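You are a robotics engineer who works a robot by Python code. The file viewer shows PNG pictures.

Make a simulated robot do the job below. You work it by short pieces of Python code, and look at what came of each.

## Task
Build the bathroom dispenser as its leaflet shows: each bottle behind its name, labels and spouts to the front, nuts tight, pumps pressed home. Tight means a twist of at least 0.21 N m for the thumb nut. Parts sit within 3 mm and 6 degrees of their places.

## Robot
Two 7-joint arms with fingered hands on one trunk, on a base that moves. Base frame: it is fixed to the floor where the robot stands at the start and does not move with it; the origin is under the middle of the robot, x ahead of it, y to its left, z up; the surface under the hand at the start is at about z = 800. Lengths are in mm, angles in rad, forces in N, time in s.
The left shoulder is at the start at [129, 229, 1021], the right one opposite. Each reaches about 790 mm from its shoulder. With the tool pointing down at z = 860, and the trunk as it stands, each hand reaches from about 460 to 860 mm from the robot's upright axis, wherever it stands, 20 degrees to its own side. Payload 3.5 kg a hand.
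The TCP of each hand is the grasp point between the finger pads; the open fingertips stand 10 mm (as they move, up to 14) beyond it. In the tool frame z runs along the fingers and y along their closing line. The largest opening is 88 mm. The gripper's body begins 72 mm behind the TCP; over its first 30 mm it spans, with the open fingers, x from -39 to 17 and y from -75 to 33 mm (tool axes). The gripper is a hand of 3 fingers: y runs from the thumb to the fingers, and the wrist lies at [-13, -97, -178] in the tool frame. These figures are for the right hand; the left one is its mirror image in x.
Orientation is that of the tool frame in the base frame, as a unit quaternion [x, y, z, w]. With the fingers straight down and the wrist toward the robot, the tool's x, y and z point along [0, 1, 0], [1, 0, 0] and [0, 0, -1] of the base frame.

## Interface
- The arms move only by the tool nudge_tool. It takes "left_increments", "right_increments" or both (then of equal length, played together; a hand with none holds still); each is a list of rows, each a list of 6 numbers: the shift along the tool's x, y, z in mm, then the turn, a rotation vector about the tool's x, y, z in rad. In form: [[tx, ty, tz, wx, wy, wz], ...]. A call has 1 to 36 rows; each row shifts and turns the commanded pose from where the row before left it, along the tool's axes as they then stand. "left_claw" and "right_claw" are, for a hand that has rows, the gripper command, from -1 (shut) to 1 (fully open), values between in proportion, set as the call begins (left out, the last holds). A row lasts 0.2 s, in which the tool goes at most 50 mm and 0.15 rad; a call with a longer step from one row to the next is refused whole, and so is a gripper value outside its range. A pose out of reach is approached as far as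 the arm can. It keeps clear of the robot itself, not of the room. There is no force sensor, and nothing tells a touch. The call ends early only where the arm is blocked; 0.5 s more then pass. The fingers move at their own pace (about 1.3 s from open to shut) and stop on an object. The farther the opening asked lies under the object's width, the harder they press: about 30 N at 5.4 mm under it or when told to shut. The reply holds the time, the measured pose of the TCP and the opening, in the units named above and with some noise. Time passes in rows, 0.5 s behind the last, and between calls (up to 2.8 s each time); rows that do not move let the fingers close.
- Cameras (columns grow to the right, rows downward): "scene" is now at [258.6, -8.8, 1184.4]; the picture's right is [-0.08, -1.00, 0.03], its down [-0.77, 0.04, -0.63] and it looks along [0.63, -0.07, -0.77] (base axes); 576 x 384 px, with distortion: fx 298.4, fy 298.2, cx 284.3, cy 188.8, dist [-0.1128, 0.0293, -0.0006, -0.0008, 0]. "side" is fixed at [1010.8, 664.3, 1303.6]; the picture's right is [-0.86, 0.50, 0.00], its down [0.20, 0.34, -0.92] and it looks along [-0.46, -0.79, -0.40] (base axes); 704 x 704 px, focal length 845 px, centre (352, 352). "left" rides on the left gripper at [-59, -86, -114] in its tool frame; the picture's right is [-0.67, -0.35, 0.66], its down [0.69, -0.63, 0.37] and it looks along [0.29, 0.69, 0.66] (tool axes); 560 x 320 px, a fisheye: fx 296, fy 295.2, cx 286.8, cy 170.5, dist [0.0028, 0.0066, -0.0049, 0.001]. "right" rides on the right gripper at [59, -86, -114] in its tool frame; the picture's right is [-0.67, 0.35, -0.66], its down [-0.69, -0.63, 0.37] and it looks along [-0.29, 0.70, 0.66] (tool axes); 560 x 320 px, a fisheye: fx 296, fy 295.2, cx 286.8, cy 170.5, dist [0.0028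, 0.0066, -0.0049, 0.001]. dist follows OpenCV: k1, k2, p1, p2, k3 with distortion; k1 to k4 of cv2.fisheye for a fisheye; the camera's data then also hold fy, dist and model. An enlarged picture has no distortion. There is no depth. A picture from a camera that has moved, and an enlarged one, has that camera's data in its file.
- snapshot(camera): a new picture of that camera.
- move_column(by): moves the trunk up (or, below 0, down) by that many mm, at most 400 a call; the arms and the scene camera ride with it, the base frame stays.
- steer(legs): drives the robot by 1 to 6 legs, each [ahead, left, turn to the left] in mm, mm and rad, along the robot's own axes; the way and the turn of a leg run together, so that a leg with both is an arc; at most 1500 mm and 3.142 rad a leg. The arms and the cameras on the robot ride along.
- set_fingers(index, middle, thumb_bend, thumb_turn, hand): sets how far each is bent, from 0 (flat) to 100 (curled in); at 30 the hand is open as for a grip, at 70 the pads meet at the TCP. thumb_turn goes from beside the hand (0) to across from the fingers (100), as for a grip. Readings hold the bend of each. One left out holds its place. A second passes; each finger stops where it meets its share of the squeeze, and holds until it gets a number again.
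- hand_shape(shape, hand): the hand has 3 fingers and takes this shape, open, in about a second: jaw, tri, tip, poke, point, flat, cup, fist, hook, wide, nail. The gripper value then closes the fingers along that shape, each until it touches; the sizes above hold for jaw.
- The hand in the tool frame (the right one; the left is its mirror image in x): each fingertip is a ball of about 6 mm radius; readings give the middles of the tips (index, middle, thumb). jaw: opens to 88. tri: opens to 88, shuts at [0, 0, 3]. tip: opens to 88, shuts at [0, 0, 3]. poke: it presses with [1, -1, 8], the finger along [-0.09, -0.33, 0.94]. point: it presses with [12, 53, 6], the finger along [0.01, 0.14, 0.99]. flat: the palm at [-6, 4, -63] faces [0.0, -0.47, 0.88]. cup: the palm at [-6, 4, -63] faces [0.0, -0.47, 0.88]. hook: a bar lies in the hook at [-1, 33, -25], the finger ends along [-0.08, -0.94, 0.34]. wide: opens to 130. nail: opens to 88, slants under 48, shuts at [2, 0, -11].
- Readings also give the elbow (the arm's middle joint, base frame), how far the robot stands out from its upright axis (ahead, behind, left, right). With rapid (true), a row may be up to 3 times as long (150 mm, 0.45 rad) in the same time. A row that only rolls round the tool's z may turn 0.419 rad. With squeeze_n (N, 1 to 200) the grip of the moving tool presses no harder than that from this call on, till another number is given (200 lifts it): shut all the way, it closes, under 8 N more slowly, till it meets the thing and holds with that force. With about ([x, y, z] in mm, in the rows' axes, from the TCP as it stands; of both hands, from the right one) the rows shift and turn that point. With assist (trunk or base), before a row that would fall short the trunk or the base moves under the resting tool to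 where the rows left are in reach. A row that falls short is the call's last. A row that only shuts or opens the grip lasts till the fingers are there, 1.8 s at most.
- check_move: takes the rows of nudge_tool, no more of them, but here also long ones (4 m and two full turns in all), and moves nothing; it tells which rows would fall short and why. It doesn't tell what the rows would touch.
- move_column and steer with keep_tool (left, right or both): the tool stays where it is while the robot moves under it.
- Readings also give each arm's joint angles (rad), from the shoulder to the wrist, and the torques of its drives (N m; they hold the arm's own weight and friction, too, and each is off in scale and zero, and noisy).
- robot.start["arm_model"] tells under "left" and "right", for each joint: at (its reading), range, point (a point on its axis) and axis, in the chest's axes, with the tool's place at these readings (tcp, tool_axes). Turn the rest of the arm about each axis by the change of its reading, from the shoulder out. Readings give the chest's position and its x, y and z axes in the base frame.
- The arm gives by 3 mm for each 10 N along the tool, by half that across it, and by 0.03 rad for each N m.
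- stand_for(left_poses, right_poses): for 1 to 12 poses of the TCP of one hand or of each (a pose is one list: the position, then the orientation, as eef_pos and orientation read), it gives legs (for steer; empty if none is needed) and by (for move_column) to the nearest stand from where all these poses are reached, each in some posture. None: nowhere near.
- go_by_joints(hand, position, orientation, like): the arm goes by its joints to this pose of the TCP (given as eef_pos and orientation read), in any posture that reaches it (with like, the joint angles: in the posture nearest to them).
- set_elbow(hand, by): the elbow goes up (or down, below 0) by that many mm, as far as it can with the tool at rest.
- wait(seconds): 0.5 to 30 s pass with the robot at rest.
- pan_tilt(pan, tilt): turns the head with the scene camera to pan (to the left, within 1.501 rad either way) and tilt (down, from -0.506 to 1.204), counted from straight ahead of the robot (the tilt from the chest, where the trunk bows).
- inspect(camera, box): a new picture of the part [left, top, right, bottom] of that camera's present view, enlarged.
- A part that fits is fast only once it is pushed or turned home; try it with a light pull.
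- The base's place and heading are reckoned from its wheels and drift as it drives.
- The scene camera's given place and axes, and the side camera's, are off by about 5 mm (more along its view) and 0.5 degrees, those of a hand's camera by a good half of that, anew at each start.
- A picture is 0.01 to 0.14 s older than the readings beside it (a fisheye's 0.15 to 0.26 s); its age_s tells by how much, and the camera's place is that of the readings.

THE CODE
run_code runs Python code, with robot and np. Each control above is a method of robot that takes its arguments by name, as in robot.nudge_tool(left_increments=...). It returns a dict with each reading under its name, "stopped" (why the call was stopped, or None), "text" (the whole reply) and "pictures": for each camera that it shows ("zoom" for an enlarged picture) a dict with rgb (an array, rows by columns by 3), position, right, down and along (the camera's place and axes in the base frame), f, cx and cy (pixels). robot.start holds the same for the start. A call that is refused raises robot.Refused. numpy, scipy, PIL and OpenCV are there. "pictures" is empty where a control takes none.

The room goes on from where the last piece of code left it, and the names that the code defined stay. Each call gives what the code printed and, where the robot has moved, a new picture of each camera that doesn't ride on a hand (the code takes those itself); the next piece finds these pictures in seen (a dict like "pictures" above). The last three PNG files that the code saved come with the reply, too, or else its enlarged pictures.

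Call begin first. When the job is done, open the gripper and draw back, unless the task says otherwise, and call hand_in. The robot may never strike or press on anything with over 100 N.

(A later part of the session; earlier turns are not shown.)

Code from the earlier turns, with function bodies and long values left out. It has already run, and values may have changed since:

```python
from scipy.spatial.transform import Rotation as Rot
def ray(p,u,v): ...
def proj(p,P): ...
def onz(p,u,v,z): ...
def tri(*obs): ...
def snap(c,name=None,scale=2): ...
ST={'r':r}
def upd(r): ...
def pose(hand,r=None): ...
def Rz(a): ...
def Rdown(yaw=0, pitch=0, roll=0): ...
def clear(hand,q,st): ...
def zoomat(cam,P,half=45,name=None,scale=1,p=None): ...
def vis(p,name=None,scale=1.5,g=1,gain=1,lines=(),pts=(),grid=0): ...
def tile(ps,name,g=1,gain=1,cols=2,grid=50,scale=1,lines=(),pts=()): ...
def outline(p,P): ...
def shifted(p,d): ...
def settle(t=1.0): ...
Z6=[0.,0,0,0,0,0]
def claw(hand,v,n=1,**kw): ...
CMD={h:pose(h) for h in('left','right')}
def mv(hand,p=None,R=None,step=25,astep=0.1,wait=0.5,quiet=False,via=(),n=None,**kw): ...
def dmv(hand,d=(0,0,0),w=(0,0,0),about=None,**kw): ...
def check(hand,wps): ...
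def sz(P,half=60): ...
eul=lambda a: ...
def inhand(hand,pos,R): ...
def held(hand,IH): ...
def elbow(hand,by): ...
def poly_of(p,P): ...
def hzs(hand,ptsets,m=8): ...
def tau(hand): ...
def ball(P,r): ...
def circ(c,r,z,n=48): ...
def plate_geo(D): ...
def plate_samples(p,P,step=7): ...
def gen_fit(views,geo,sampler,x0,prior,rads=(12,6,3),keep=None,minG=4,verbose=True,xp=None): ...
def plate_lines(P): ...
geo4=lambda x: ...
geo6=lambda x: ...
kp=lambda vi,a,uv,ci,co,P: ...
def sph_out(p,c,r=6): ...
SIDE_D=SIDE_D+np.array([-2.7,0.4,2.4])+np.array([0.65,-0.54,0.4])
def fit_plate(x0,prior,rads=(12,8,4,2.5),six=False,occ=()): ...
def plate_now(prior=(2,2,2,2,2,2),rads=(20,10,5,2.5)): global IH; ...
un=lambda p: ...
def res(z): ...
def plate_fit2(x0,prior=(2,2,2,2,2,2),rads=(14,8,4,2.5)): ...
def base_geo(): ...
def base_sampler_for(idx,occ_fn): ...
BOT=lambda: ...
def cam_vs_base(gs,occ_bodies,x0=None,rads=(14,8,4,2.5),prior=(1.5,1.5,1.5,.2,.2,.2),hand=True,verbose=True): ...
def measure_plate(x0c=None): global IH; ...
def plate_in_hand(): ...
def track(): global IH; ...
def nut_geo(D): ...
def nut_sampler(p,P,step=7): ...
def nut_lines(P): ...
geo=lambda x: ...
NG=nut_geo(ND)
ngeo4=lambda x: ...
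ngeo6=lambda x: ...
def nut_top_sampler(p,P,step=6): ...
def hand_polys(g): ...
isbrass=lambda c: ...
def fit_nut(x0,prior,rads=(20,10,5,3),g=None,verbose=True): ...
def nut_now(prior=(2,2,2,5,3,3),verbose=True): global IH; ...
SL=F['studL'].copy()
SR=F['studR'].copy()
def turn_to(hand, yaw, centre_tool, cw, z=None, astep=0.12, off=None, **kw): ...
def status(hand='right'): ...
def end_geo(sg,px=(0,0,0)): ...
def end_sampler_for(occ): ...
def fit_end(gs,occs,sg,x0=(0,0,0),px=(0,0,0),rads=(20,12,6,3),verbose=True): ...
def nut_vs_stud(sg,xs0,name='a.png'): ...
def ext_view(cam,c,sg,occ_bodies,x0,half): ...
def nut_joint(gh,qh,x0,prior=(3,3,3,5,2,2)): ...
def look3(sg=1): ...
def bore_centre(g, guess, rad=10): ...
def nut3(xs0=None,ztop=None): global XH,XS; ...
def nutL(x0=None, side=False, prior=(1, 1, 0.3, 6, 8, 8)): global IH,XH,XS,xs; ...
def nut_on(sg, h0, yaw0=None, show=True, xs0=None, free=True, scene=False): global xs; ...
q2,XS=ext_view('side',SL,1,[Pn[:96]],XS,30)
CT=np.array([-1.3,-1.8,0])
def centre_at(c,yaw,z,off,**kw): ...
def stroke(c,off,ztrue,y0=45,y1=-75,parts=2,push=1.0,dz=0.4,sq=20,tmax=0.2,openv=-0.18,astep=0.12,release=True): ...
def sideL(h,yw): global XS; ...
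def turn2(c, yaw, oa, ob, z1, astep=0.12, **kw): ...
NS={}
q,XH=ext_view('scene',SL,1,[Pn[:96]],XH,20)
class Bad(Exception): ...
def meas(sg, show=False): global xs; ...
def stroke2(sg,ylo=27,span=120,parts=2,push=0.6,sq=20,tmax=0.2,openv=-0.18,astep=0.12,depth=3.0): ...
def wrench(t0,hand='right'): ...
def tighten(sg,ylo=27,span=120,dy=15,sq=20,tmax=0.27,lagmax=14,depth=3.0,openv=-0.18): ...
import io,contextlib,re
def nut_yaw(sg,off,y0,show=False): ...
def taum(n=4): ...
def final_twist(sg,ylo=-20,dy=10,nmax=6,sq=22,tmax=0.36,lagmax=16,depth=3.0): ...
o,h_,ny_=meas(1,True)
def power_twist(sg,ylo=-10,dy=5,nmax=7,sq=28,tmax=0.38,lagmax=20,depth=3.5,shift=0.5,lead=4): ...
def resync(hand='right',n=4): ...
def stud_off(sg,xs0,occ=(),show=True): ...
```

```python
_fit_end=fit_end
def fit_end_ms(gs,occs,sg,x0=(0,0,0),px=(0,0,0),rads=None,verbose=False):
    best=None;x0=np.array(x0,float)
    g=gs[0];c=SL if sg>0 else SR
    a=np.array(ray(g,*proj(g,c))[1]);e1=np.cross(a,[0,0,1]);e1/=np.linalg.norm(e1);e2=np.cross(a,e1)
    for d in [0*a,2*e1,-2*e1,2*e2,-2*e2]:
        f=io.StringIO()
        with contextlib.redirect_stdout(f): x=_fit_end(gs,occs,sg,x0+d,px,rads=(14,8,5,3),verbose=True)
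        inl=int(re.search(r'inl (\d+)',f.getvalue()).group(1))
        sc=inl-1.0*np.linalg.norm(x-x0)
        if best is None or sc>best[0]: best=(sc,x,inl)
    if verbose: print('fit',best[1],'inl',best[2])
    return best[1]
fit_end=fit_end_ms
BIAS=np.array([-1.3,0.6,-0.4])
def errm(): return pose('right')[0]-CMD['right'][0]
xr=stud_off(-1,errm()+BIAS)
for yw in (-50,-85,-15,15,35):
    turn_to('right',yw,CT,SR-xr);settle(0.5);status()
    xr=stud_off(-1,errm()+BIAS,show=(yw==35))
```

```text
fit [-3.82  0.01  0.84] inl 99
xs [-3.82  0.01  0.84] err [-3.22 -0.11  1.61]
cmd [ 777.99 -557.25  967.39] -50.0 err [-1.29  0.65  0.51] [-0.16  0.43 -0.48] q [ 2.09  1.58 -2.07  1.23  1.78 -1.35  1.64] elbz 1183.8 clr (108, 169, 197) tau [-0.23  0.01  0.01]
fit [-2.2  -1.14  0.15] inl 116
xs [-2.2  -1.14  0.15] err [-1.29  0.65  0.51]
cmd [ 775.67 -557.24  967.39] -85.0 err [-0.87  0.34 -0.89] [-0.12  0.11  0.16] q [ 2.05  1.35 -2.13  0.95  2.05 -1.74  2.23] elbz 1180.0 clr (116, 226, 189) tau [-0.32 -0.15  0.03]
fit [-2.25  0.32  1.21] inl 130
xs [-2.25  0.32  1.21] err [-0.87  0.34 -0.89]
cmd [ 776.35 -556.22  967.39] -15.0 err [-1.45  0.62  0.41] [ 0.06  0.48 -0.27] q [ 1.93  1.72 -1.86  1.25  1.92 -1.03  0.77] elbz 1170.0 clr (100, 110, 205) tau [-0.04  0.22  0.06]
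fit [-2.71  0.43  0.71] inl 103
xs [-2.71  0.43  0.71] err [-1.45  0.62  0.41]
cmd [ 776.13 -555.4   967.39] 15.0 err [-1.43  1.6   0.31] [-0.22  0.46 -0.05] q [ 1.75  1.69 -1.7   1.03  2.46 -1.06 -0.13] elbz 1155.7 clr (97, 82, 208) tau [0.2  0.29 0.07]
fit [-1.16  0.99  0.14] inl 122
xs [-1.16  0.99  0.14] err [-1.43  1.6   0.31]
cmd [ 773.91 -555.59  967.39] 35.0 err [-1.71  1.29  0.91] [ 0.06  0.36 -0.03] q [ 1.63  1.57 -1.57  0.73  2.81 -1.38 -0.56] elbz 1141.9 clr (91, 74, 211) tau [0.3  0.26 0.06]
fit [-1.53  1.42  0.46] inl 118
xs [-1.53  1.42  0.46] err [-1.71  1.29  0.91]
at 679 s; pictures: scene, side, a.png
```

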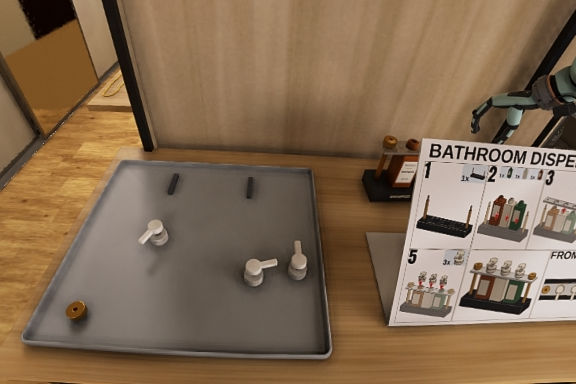

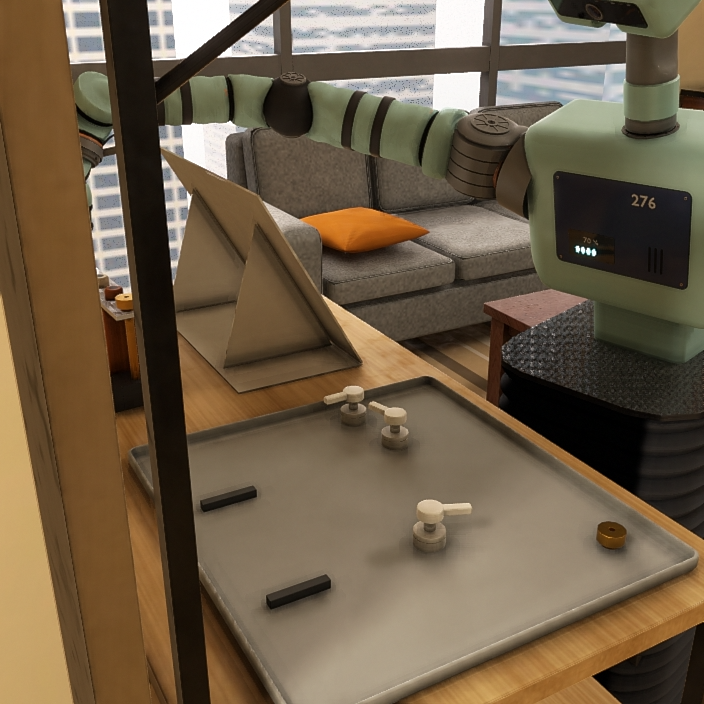

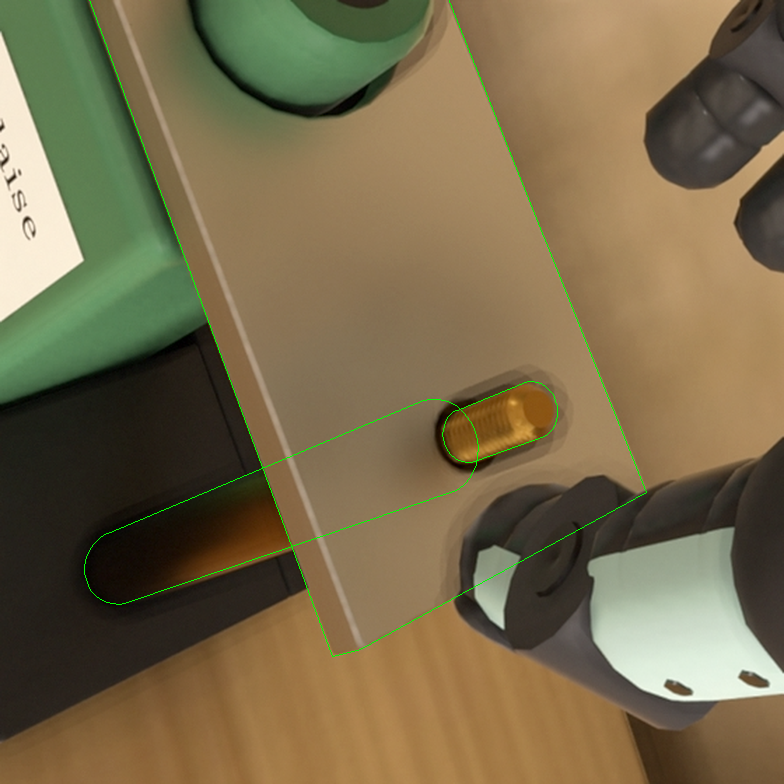

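```python
turn_to('right',10,CT,SR-xr,z=1000)
mv('right',[765,-440,1010],Rdown(10));mv('right',[750,-300,1010],Rdown(20))
s_=snap('scene');P=onz(s_,77,306,820.5);print(P)
g1=zoomat('scene',P,30);g2=sz(P,30)
tile([g1,g2],'a.png',cols=2,grid=50,pts=[P])
print(ST['r']['left_eef_pos'],ST['r']['left_elbow'])
for yw in (60,80,95):
    check('right',[([660,-150,1010],Rdown(30)),([560,50,960],Rdown(55)),([P[0],P[1],900],Rdown(yw)),([P[0],P[1],817],Rdown(yw))])
```

```text
right cmd [ 765. -440. 1010.] [10.  0.  0.] err [-3.7  1.9  0.1] [-0.28  0.38 -0.02] gap 38.3 q [ 1.9   1.72 -1.61  1.44  2.04 -1.15  0.55] elb [ 388. -544. 1174.] clr (132, 97, 168)
right cmd [ 750. -300. 1010.] [20.  0.  0.] err [-3.   3.1  0.4] [-0.02  0.57 -0.05] gap 38.3 q [ 1.93  1.55 -1.55  1.63  1.94 -1.17  0.78] elb [ 426. -513. 1177.] clr (129, 86, 168)
[459.54 201.17 820.5 ]
[431.2, 332.2, 1130.5] [92.5, 421.6, 1209.1]
every row is in reach
every row is in reach
every row is in reach
at 685 s; pictures: scene, side, a.png
```

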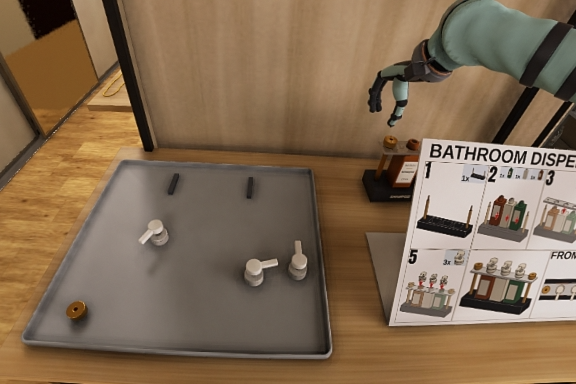

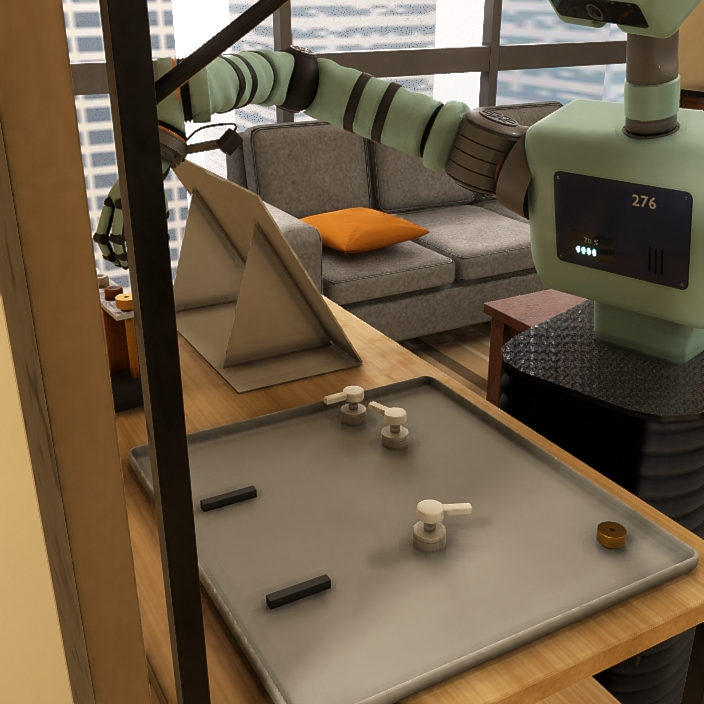

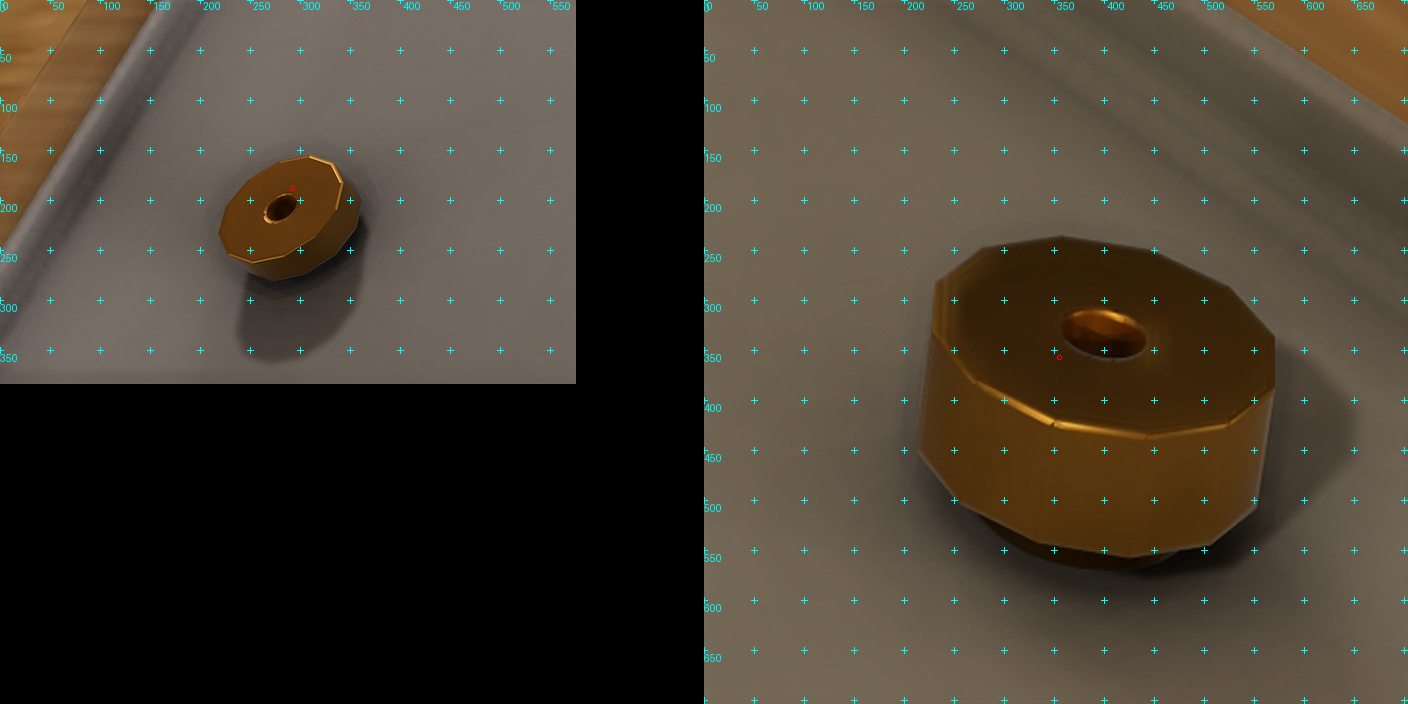

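```python
Pn,e=tri((g1,281,208),(g2,400,334));print(Pn,e)
for p,yw in [([700,-210,1010],28),([660,-130,1010],35),([600,-20,990],48),([530,90,950],65),([455,201,880],78)]:
    mv('right',p,Rdown(yw),wait=0)
claw('right',0.1);resync()
g=hzs('right',[ball(Pn-[0,0,6],30)],4)[0]
vis(g,'a.png',1.4,0.8,1.2,lines=nut_lines(NG+Pn))
```

```text
[454.25 201.12 820.88] [0.1, 0.1]
right cmd [ 700. -210. 1010.] [28.  0.  0.] err [-3.1  3.2  2.5] [-0.08  0.31 -0.26] gap 38.3 q [ 2.03  1.48 -1.57  1.83  1.88 -1.18  0.97] elb [ 443. -494. 1191.] clr (110, 118, 168)
right cmd [ 660. -130. 1010.] [35.  0.  0.] err [-1.3  2.2 -0.6] [-0.04  0.41 -0.13] gap 38.3 q [ 2.1   1.33 -1.6   1.91  1.84 -1.16  1.09] elb [ 464. -456. 1204.] clr (145, 180, 178)
right cmd [600. -20. 990.] [48.  0.  0.] err [-0.7  2.6  2. ] [-0.26  0.59 -0.2 ] gap 38.3 q [ 2.1   1.06 -1.55  1.92  1.78 -1.12  1.16] elb [ 494. -377. 1204.] clr (156, 272, 194)
right cmd [530.  90. 950.] [65.  0.  0.] err [-2.   1.6  1.7] [-0.1   0.61 -0.07] gap 38.3 q [ 2.04  0.73 -1.5   1.81  1.68 -1.04  1.08] elb [ 516. -283. 1178.] clr (142, 357, 222)
right cmd [455. 201. 880.] [78.  0.  0.] err [1.1 0.4 2.4] [-0.1   0.13 -0.17] gap 38.3 q [ 1.97  0.32 -1.51  1.54  1.57 -0.94  0.96] elb [ 499. -175. 1124.] clr (167, 447, 276)
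right gap 46.0 tips [[5.4, 28.5, 4.0], [-10.0, 30.0, 2.6], [-1.4, -29.6, 2.2]] bend [48.0, 48.0, 50.0, 100.0] None
resync [0.2  2.45 2.3 ] [-0.1   0.13 -0.17]
at 697 s; pictures: scene, side, a.png
```

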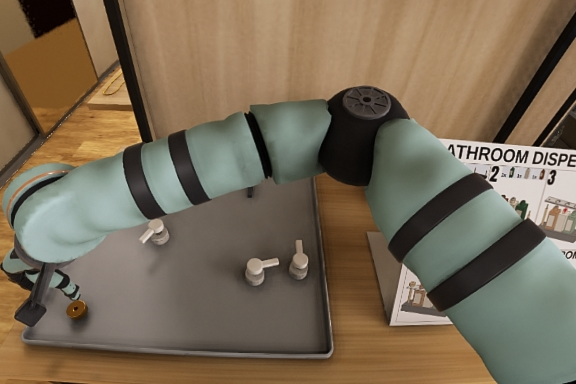

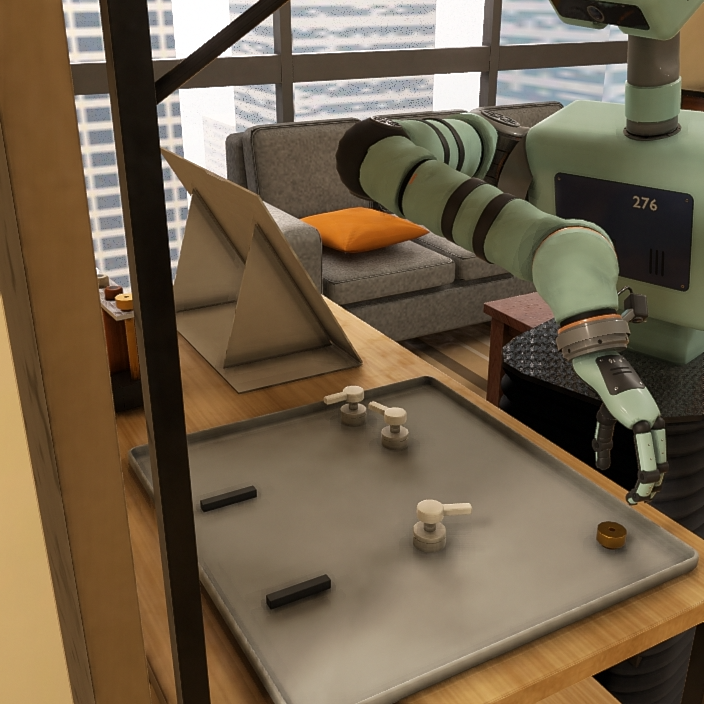

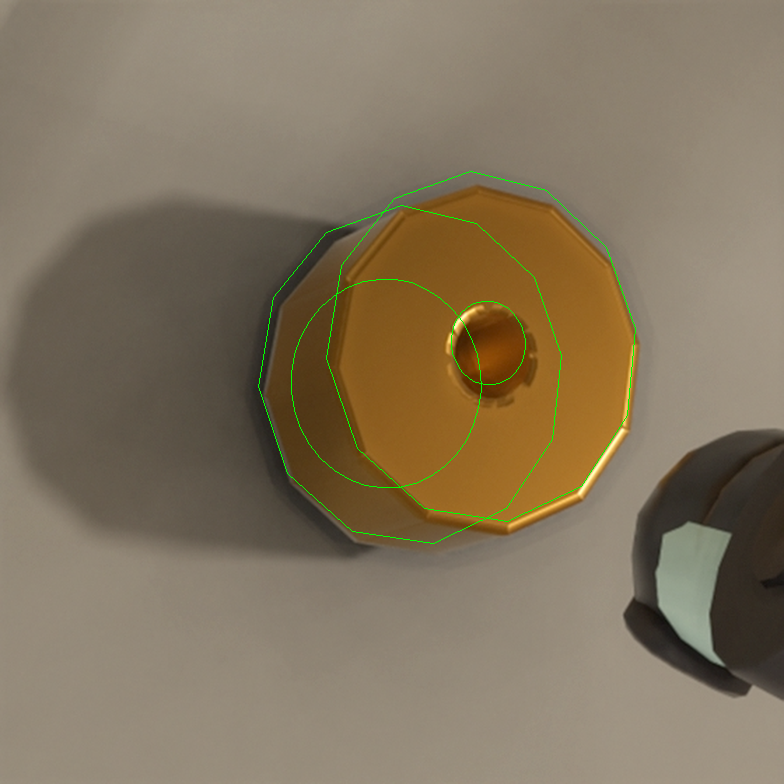

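```python
x,g=fit_nut(np.r_[Pn,0],(3,3,0.3,10))
yw=x[3]+75
centre_at(x[:3],yw,838,np.zeros(3),step=15)
x,g=fit_nut(np.r_[x[:2],820.6,x[3]],(3,3,0.3,10))
centre_at(x[:3],x[3]+75,817.5,np.zeros(3),step=8)
x2,g=fit_nut(np.r_[x[:2],820.6,x[3]],(3,3,0.3,10));print('in tool',inhand('right',x2[:3],np.eye(3))[0])
vis(g,'a.png',1.2,0.8,1.2,lines=nut_lines(ngeo4(x2)))
vis(sz(Pn,45),'b.png',1.2,0.8,1.2)
```

```text
fit [456.81 202.6  815.79  -1.15] 
  sd [0.09 0.08 0.19 0.44] n [126] inl 92 med 0.89
right cmd [456.06 204.69 838.  ] [73.85  0.    0.  ] err [-0.26  0.01 -1.1 ] [-0.15  0.6   0.16] gap 46.0 q [ 1.91  0.27 -1.57  1.51  1.42 -0.92  1.09] elb [ 500. -166. 1096.] clr (164, 447, 300)
fit [454.67 200.04 821.56  -1.33] 
  sd [0.09 0.09 0.15 0.3 ] n [105] inl 96 med 0.15
right cmd [453.92 202.13 817.5 ] [73.67  0.    0.  ] err [-1.92  0.47  0.1 ] [-0.15  0.6   0.35] gap 46.0 q [ 1.87  0.25 -1.59  1.52  1.35 -0.9   1.13] elb [ 493. -165. 1082.] clr (160, 442, 312)
fit [462.29 205.95 814.27  -0.57] 
  sd [0.22 0.2  0.29 0.63] n [74] inl 62 med 0.82
in tool [-6.96  6.02  3.23]
at 700 s; pictures: scene, side, a.png, b.png
```

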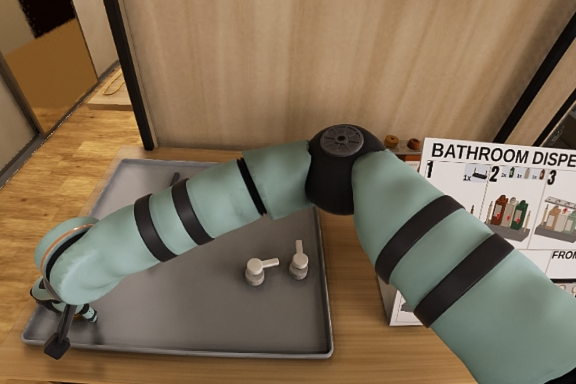

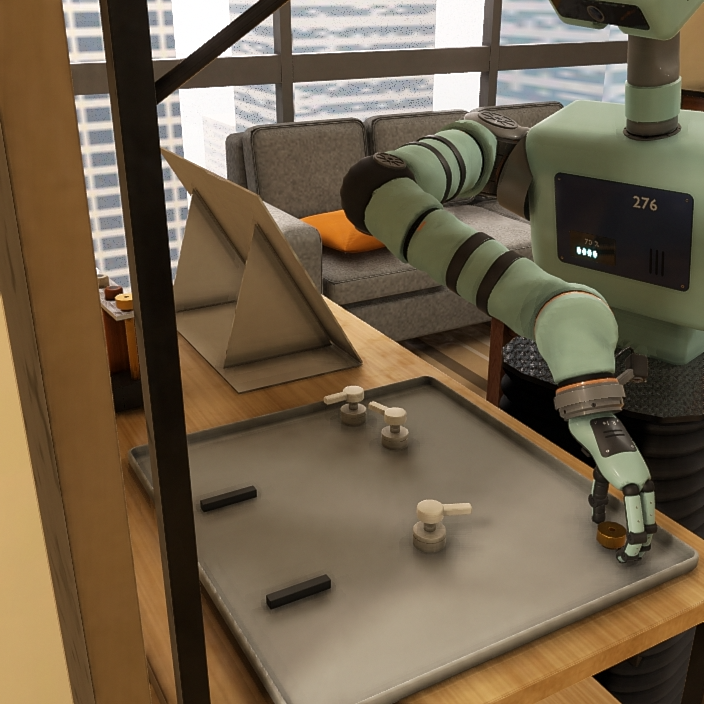

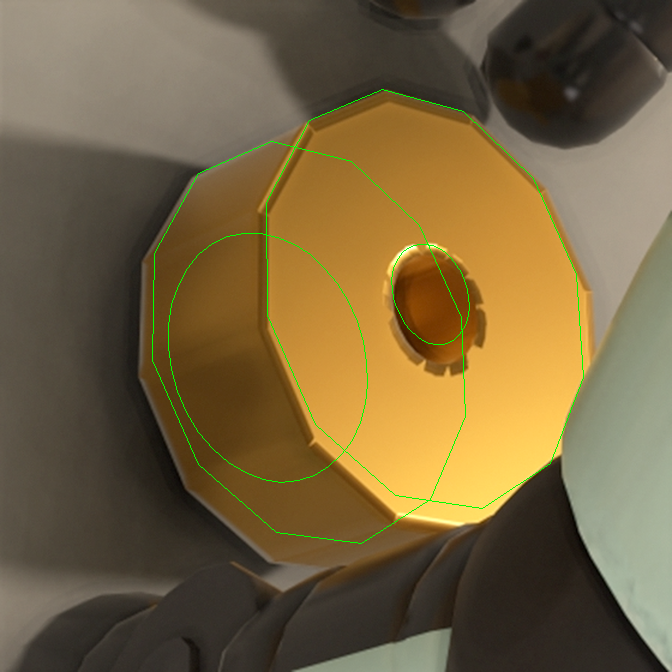

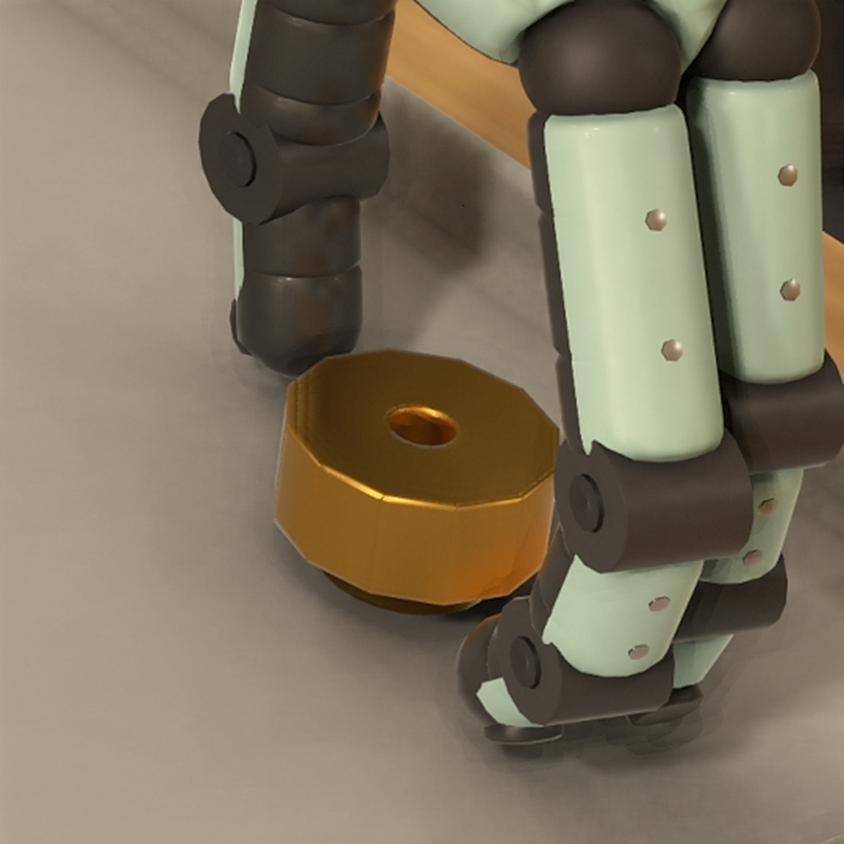

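```python
def nut_ms(x0,prior,g=None,spread=2.0,yaws=(0,),show=True):
    x0=np.array(x0,float);g=g or hzs('right',[ball(x0[:3]-[0,0,6],22)],4)[0];best=None
    for d in [(0,0),(spread,0),(-spread,0),(0,spread),(0,-spread)]:
      for y in yaws:
        xi=x0.copy();xi[:2]+=d;xi[3]+=y
        f=io.StringIO()
        with contextlib.redirect_stdout(f): x,_=fit_nut(xi,prior,rads=(16,10,5,3),g=g)
        inl=int(re.search(r'inl (\d+)',f.getvalue()).group(1));med=float(re.search(r'med ([\d.]+)',f.getvalue()).group(1))
        sc=inl-20*med
        if best is None or sc>best[0]: best=(sc,x,inl,med)
    x=best[1]
    if show: vis(g,'a.png',1.2,0.8,1.2,lines=nut_lines((ngeo6 if len(x)==6 else ngeo4)(x)))
    print('nut',x.round(2),'inl',best[2],'med',best[3],'in tool',inhand('right',x[:3],np.eye(3))[0].round(2))
    return x,g
x2,g=nut_ms(np.r_[x[:2]+[1.5,0],820.6,x[3]],(3,3,0.03,10))
x3,g=nut_ms(x2,(3,3,0.5,10),g=g,show=False)
```

```text
nut [457.95 201.4  820.61  -1.54] inl 77 med 0.5 in tool [-4.07  0.44 -3.11]
nut [457.33 200.75 821.52  -1.3 ] inl 96 med 0.52 in tool [-3.65 -0.37 -4.02]
at 700 s; pictures: a.png
```

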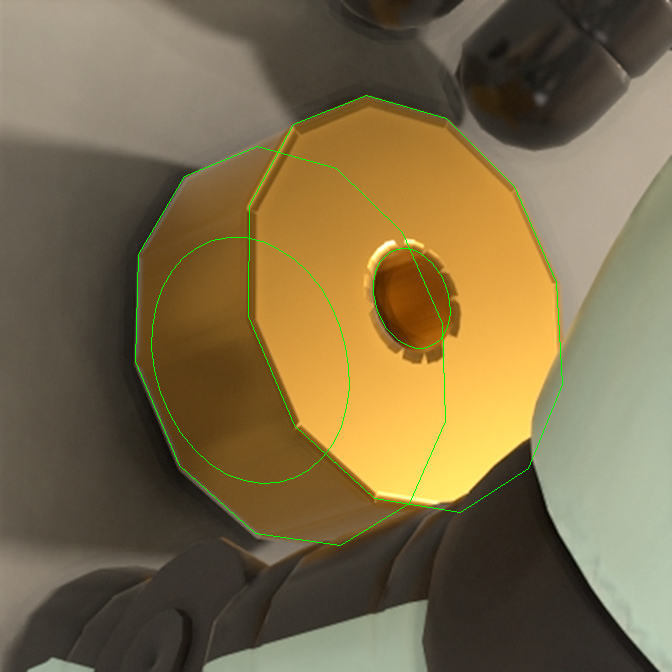

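```python
centre_at(0.5*(x2[:3]+x3[:3]),x2[3]+75,817.5,np.zeros(3),step=8)
x2,g=nut_ms(np.r_[x2[:2],820.6,x2[3]],(3,3,0.03,10))
it=inhand('right',x2[:3],np.eye(3))[0]
if np.abs(it[:2]-CT[:2]).max()>1.0:
    centre_at(x2[:3],x2[3]+75,817.5,np.zeros(3),step=8)
    x2,g=nut_ms(np.r_[x2[:2],820.6,x2[3]],(3,3,0.03,10))
claw('right',-0.25);claw('right',-1,squeeze_n=20);settle(0.8)
x2,g=nut_ms(np.r_[x2[:2],820.6,x2[3]],(3,3,0.03,10))
IH=inhand('right',x2[:3],Rz(x2[3]))
dmv('right',(0,0,25),step=8)
pn,Rn=held('right',IH)
x6,g=nut_ms(np.r_[pn,x2[3],0,0],(2,2,0.1,6,5,5))
vis(sz(pn,40),'b.png',1.2,0.8,1.2,lines=nut_lines(ngeo6(x6)))
```

```text
right cmd [456.91 203.17 817.5 ] [73.46  0.    0.  ] err [-2.41 -2.47 -1.5 ] [-0.16  0.49 -0.01] gap 46.0 q [ 1.87  0.25 -1.59  1.5   1.36 -0.9   1.12] elb [ 493. -168. 1084.] clr (160, 443, 312)
nut [457.54 201.41 820.89  -1.37] inl 96 med 0.61 in tool [-1.11 -1.5  -3.39]
right gap 33.1 tips [[4.6, 22.4, 2.9], [-9.6, 22.7, 2.8], [1.0, -23.4, 2.2]] bend [56.0, 55.0, 55.0, 100.0] None
right gap 22.3 tips [[4.7, 16.9, 2.8], [-9.4, 16.5, 2.7], [-0.3, -15.7, 2.3]] bend [60.0, 61.0, 60.0, 100.0] None
nut [458.29 205.35 820.62  -5.98] inl 60 med 0.67 in tool [-0.7   2.48 -3.12]
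right cmd [456.91 203.17 842.5 ] [73.46  0.    0.  ] err [-2.11 -2.27  0.5 ] [-0.16  0.49 -0.01] gap 18.9 q [ 1.92  0.28 -1.56  1.53  1.42 -0.94  1.11] elb [ 500. -170. 1100.] clr (163, 447, 296)
nut [457.76 205.7  845.64  -4.81  -2.02  -0.23] inl 113 med 0.3 in tool [-0.1   2.67 -3.14]
at 706 s; pictures: scene, side, a.png, b.png
```

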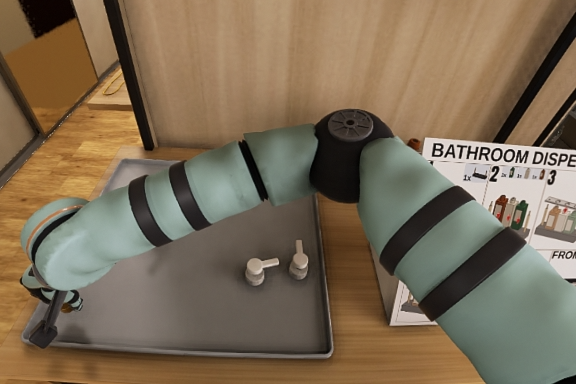

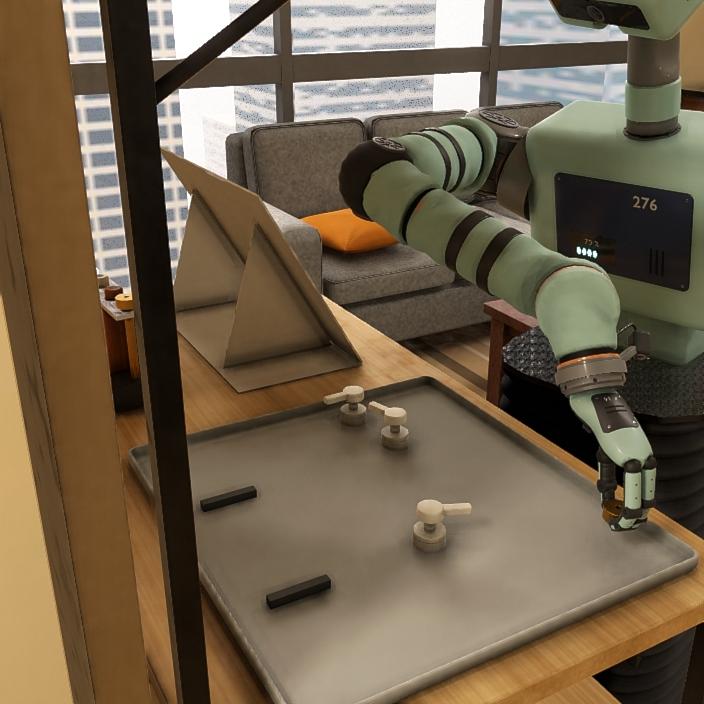

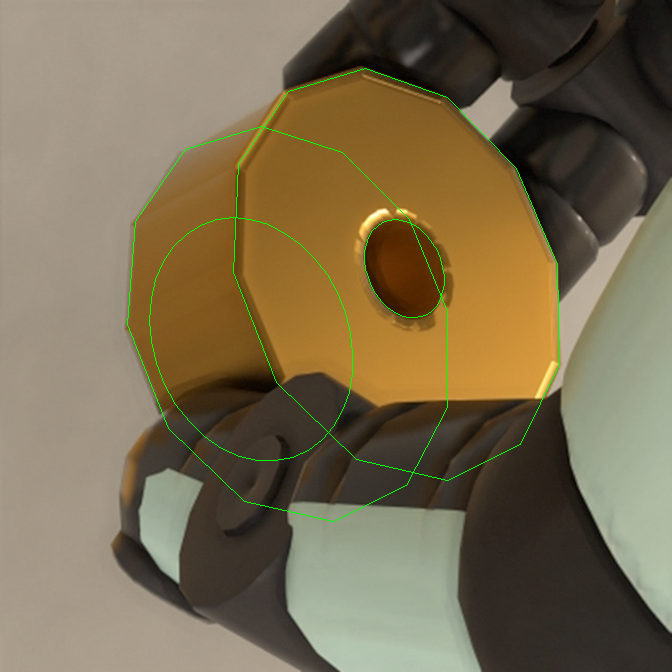

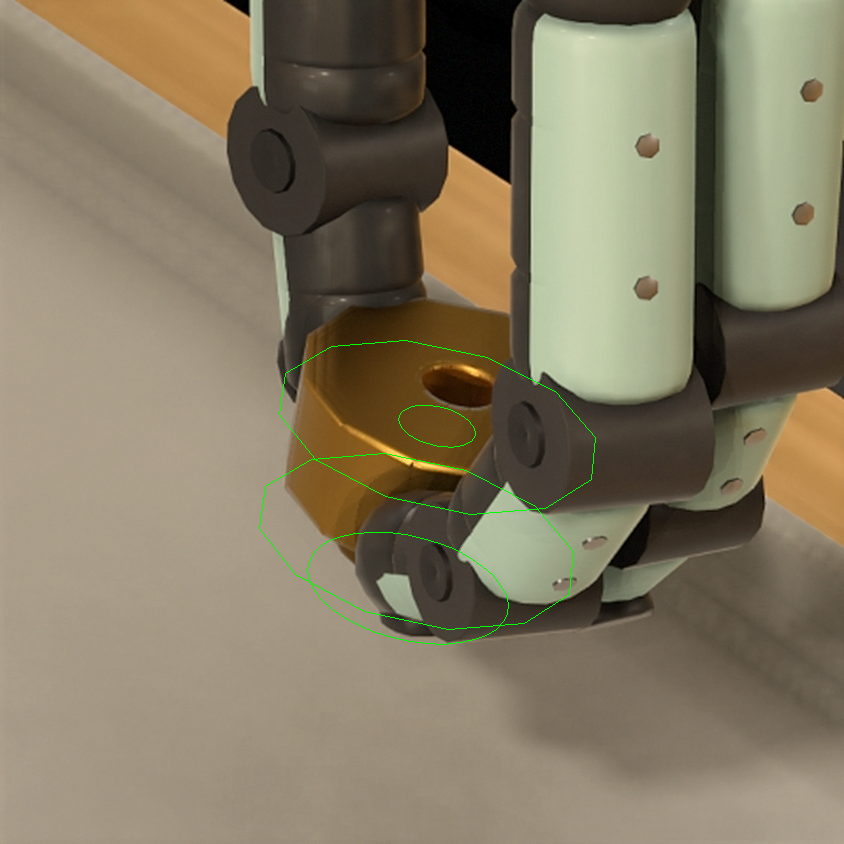

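```python
IH=inhand('right',x6[:3],eul(x6[3:6]));IH=(IH[0]+[0.8,-1.1,-1.5],IH[1])
mv('right',[460,200,900],Rdown(74),wait=0)
for p,yw in [([530,90,960],65),([600,-20,1000],52),([660,-130,1015],42),([700,-210,1015],38),([750,-300,1010],35)]:
    mv('right',p,Rdown(yw),wait=0,quiet=(p[0]<700))
elbow('right',60)
mv('right',SL+[0,0,36],Rdown(35),step=12)
resync()
pn,Rn=held('right',IH)
def ext_cal(cam,x0,occ,half=20):
    sh=SIDE_D if cam=='side' else np.zeros(3)
    with contextlib.redirect_stdout(io.StringIO()): q,x=ext_view(cam,SL,1,occ,x0,half)
    g=zoomat(cam,SL+[0,0,30]-sh,half);d=np.array(q['position'])-np.array(g['position'])
    return shifted(g,d),x
nutA=NG[:96]+SL+[0,0,2.9]
g,g2=hzs('right',[ball(pn-[0,0,6],22),ball(SL-[0,10,12],45)],4)
xs=fit_end([g2],[hand_polys(g2)+[poly_of(g2,NG[:96]@Rn.T*1.1+pn),poly_of(g2,nutA-BIAS)]],1,BIAS,verbose=True)
qh,XH=ext_cal('scene',XH,[nutA]);qs,XS=ext_cal('side',XS,[nutA],30);print(XH,XS)
gh=shifted(g,xs)
q=shifted(g2,xs);P=end_geo(1);vis(q,'a.png',1.4,0.8,1.2,lines=[outline(q,P[:8]),outline(q,P[152:])]+nut_lines(NG@Rn.T+pn+xs))
vis(qh,'c.png',1.5,0.8,1.3,lines=nut_lines(NG@Rn.T+pn+xs),grid=50);vis(qs,'b.png',1,0.8,1.3,lines=nut_lines(NG@Rn.T+pn+xs),grid=50)
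```

```text
right cmd [460. 200. 900.] [74.  0.  0.] err [-1.9 -0.8 -0.4] [-0.18  0.37  0.02] gap 18.5 q [ 2.01  0.33 -1.51  1.55  1.58 -0.98  1.05] elb [ 499. -176. 1136.] clr (173, 453, 264)
right cmd [530.  90. 960.] [65.  0.  0.] err [-3.5 -0.9 -1.5] [-0.26  0.41  0.04] gap 18.9 q [ 2.04  0.74 -1.49  1.82  1.7  -1.06  1.08] elb [ 516. -293. 1179.] clr (145, 357, 219)
right cmd [ 660. -130. 1015.] [42.  0.  0.] err [ 0.3 -4.3 -2.7] [-0.31  0.14 -0.16] gap 18.2 q [ 2.    1.35 -1.48  1.88  1.91 -1.16  0.89] elb [ 466. -466. 1189.] clr (139, 164, 173)
right cmd [ 700. -210. 1015.] [38.  0.  0.] err [-0.3 -1.3  1.5] [0.05 0.62 0.05] gap 18.6 q [ 1.95  1.49 -1.49  1.77  2.01 -1.15  0.67] elb [ 442. -499. 1183.] clr (113, 103, 164)
right cmd [ 750. -300. 1010.] [35.  0.  0.] err [-1.6 -0.8 -0.5] [-0.3   0.16 -0.03] gap 18.6 q [ 1.83  1.56 -1.45  1.55  2.13 -1.15  0.36] elb [ 429. -517. 1168.] clr (127, 79, 171)
elbow [ 420. -498. 1224.] q [ 2.38  1.5  -2.21  1.54  2.32 -0.89  0.17] err [-1.9 -0.4 -1.8] clr (134, 80, 161) None
right cmd [ 758.95 -336.92  981.39] [35.  0.  0.] err [-2.25 -1.68 -1.39] [-0.15  0.21 -0.03] gap 18.2 q [ 2.24  1.56 -2.13  1.49  2.34 -0.87  0.04] elb [ 421. -511. 1204.] clr (117, 63, 187)
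resync [-2.15 -1.6  -1.39] [-0.15  0.21 -0.03]
fit [-0.54  0.4  -1.5 ] inl 86
[-3.51 -3.68] [-1.2   0.72]
at 721 s; pictures: scene, side, a.png, c.png, b.png
```

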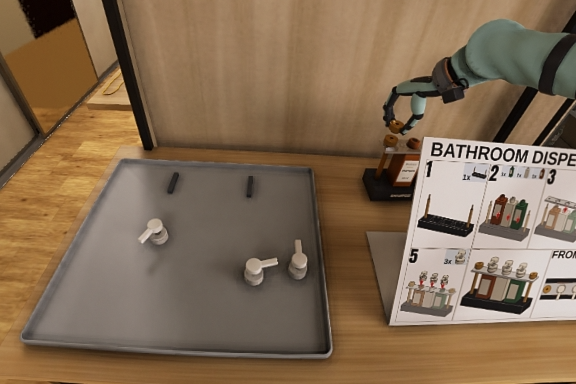

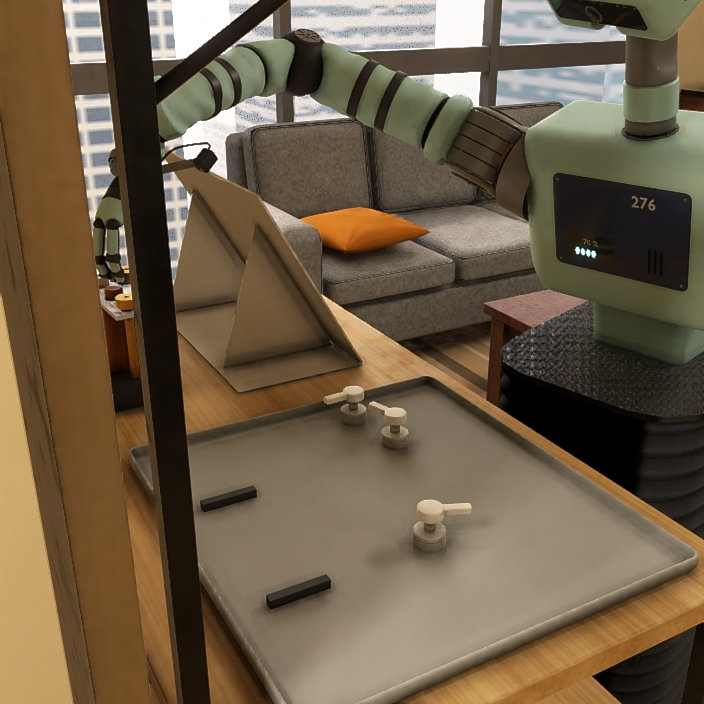

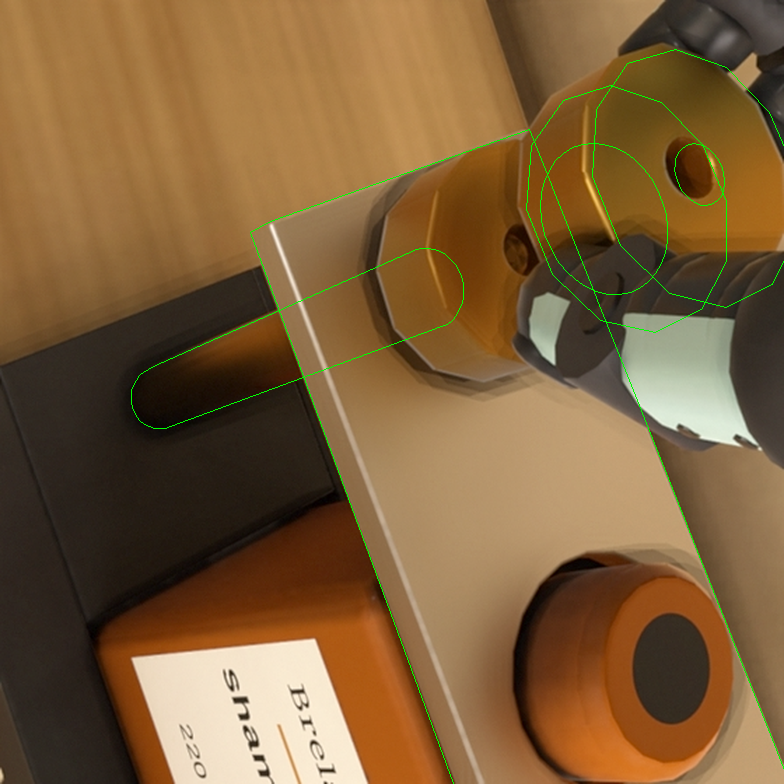

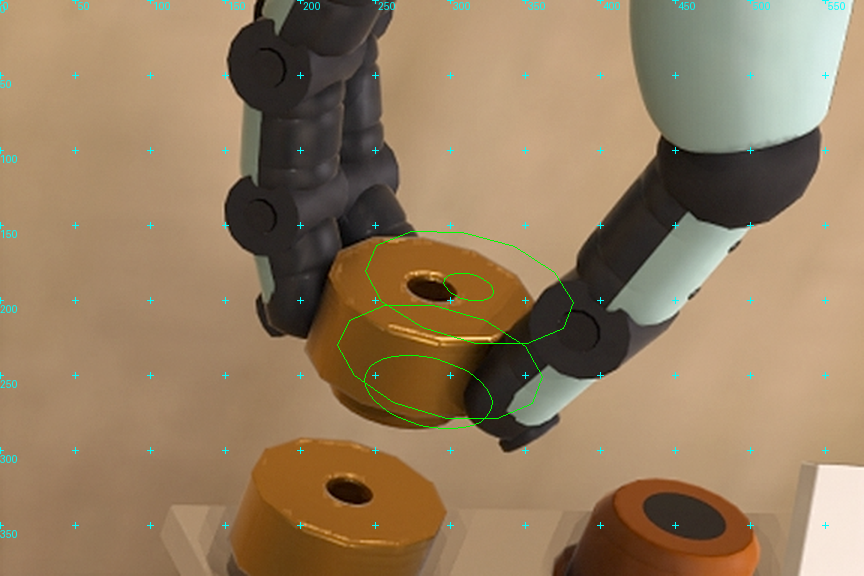

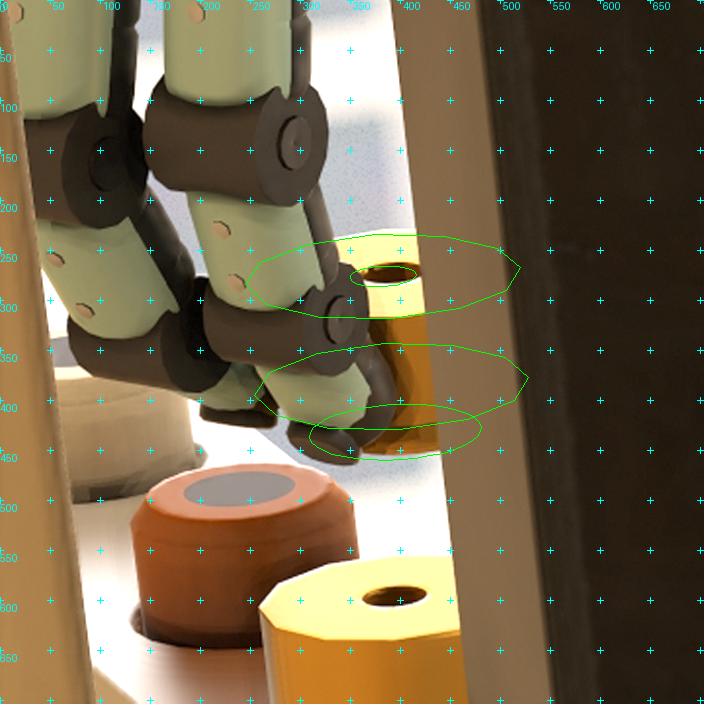

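```python
def align(p,P,uv):
    o,a=ray(p,*uv);o=np.array(o);a=np.array(a);d=(P-o)-((P-o)@a)*a
    return shifted(p,d),d
A=SL+[0,0,2.9]
qh2,d1=align(qh,A,(233,326.5));uA=bore_centre(qh2,A,5);qh2,d1b=align(qh2,A,uA)
qs2,d2=align(qs,A,(394.5,596.5));print(d1,d1b,d2)
uh=bore_centre(gh,pn+xs,14)
tp,e=tri((gh,*uh),(qh2,288,191.5));us=bore_centre(qh2,tp,5)
for obs in ([(gh,*uh),(qh2,*us)],[(gh,*uh),(qs2,391,272)],[(qh2,*us),(qs2,391,272)],[(gh,*uh),(qh2,*us),(qs2,391,272)]):
    tp,e=tri(*obs);print(tp-SL,e,'in tool',inhand('right',tp-xs,Rn)[0])
x6,_=nut_ms(np.r_[tp-xs,Rot.from_matrix(Rn).as_euler('ZYX',degrees=True)],(0.3,0.3,0.1,6,5,5),g=g,spread=0.5)
print('tilt',np.degrees(eul(x6[3:6])[:2,2]))
vis(qh2,'c.png',1.5,0.8,1.3,lines=nut_lines(ngeo6(x6)+xs));vis(qs2,'b.png',1,0.8,1.3,lines=nut_lines(ngeo6(x6)+xs))
```

```text
[-1.22 -3.98  1.28] [-0.02 -0.09  0.05] [-0.62 -0.01  0.46]
[-3.52  1.4  38.66] [0.2, 0.2] in tool [ 2.61  0.82 -5.55]
[-3.35  1.19 38.6 ] [0.3, 0.3] in tool [ 2.34  0.84 -5.49]
[-3.14  1.35 38.76] [0.1, 0.1] in tool [ 2.35  1.11 -5.65]
[-3.29  1.3  38.63] [0.3, 0.1, 0.3] in tool [ 2.4   0.96 -5.52]
nut [ 756.22 -336.1   985.2   -41.37   -1.14   -1.72] inl 83 med 0.18 in tool [ 2.32  0.92 -5.2 ]
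tilt [0.28 2.05]
at 721 s; pictures: a.png, c.png, b.png
```

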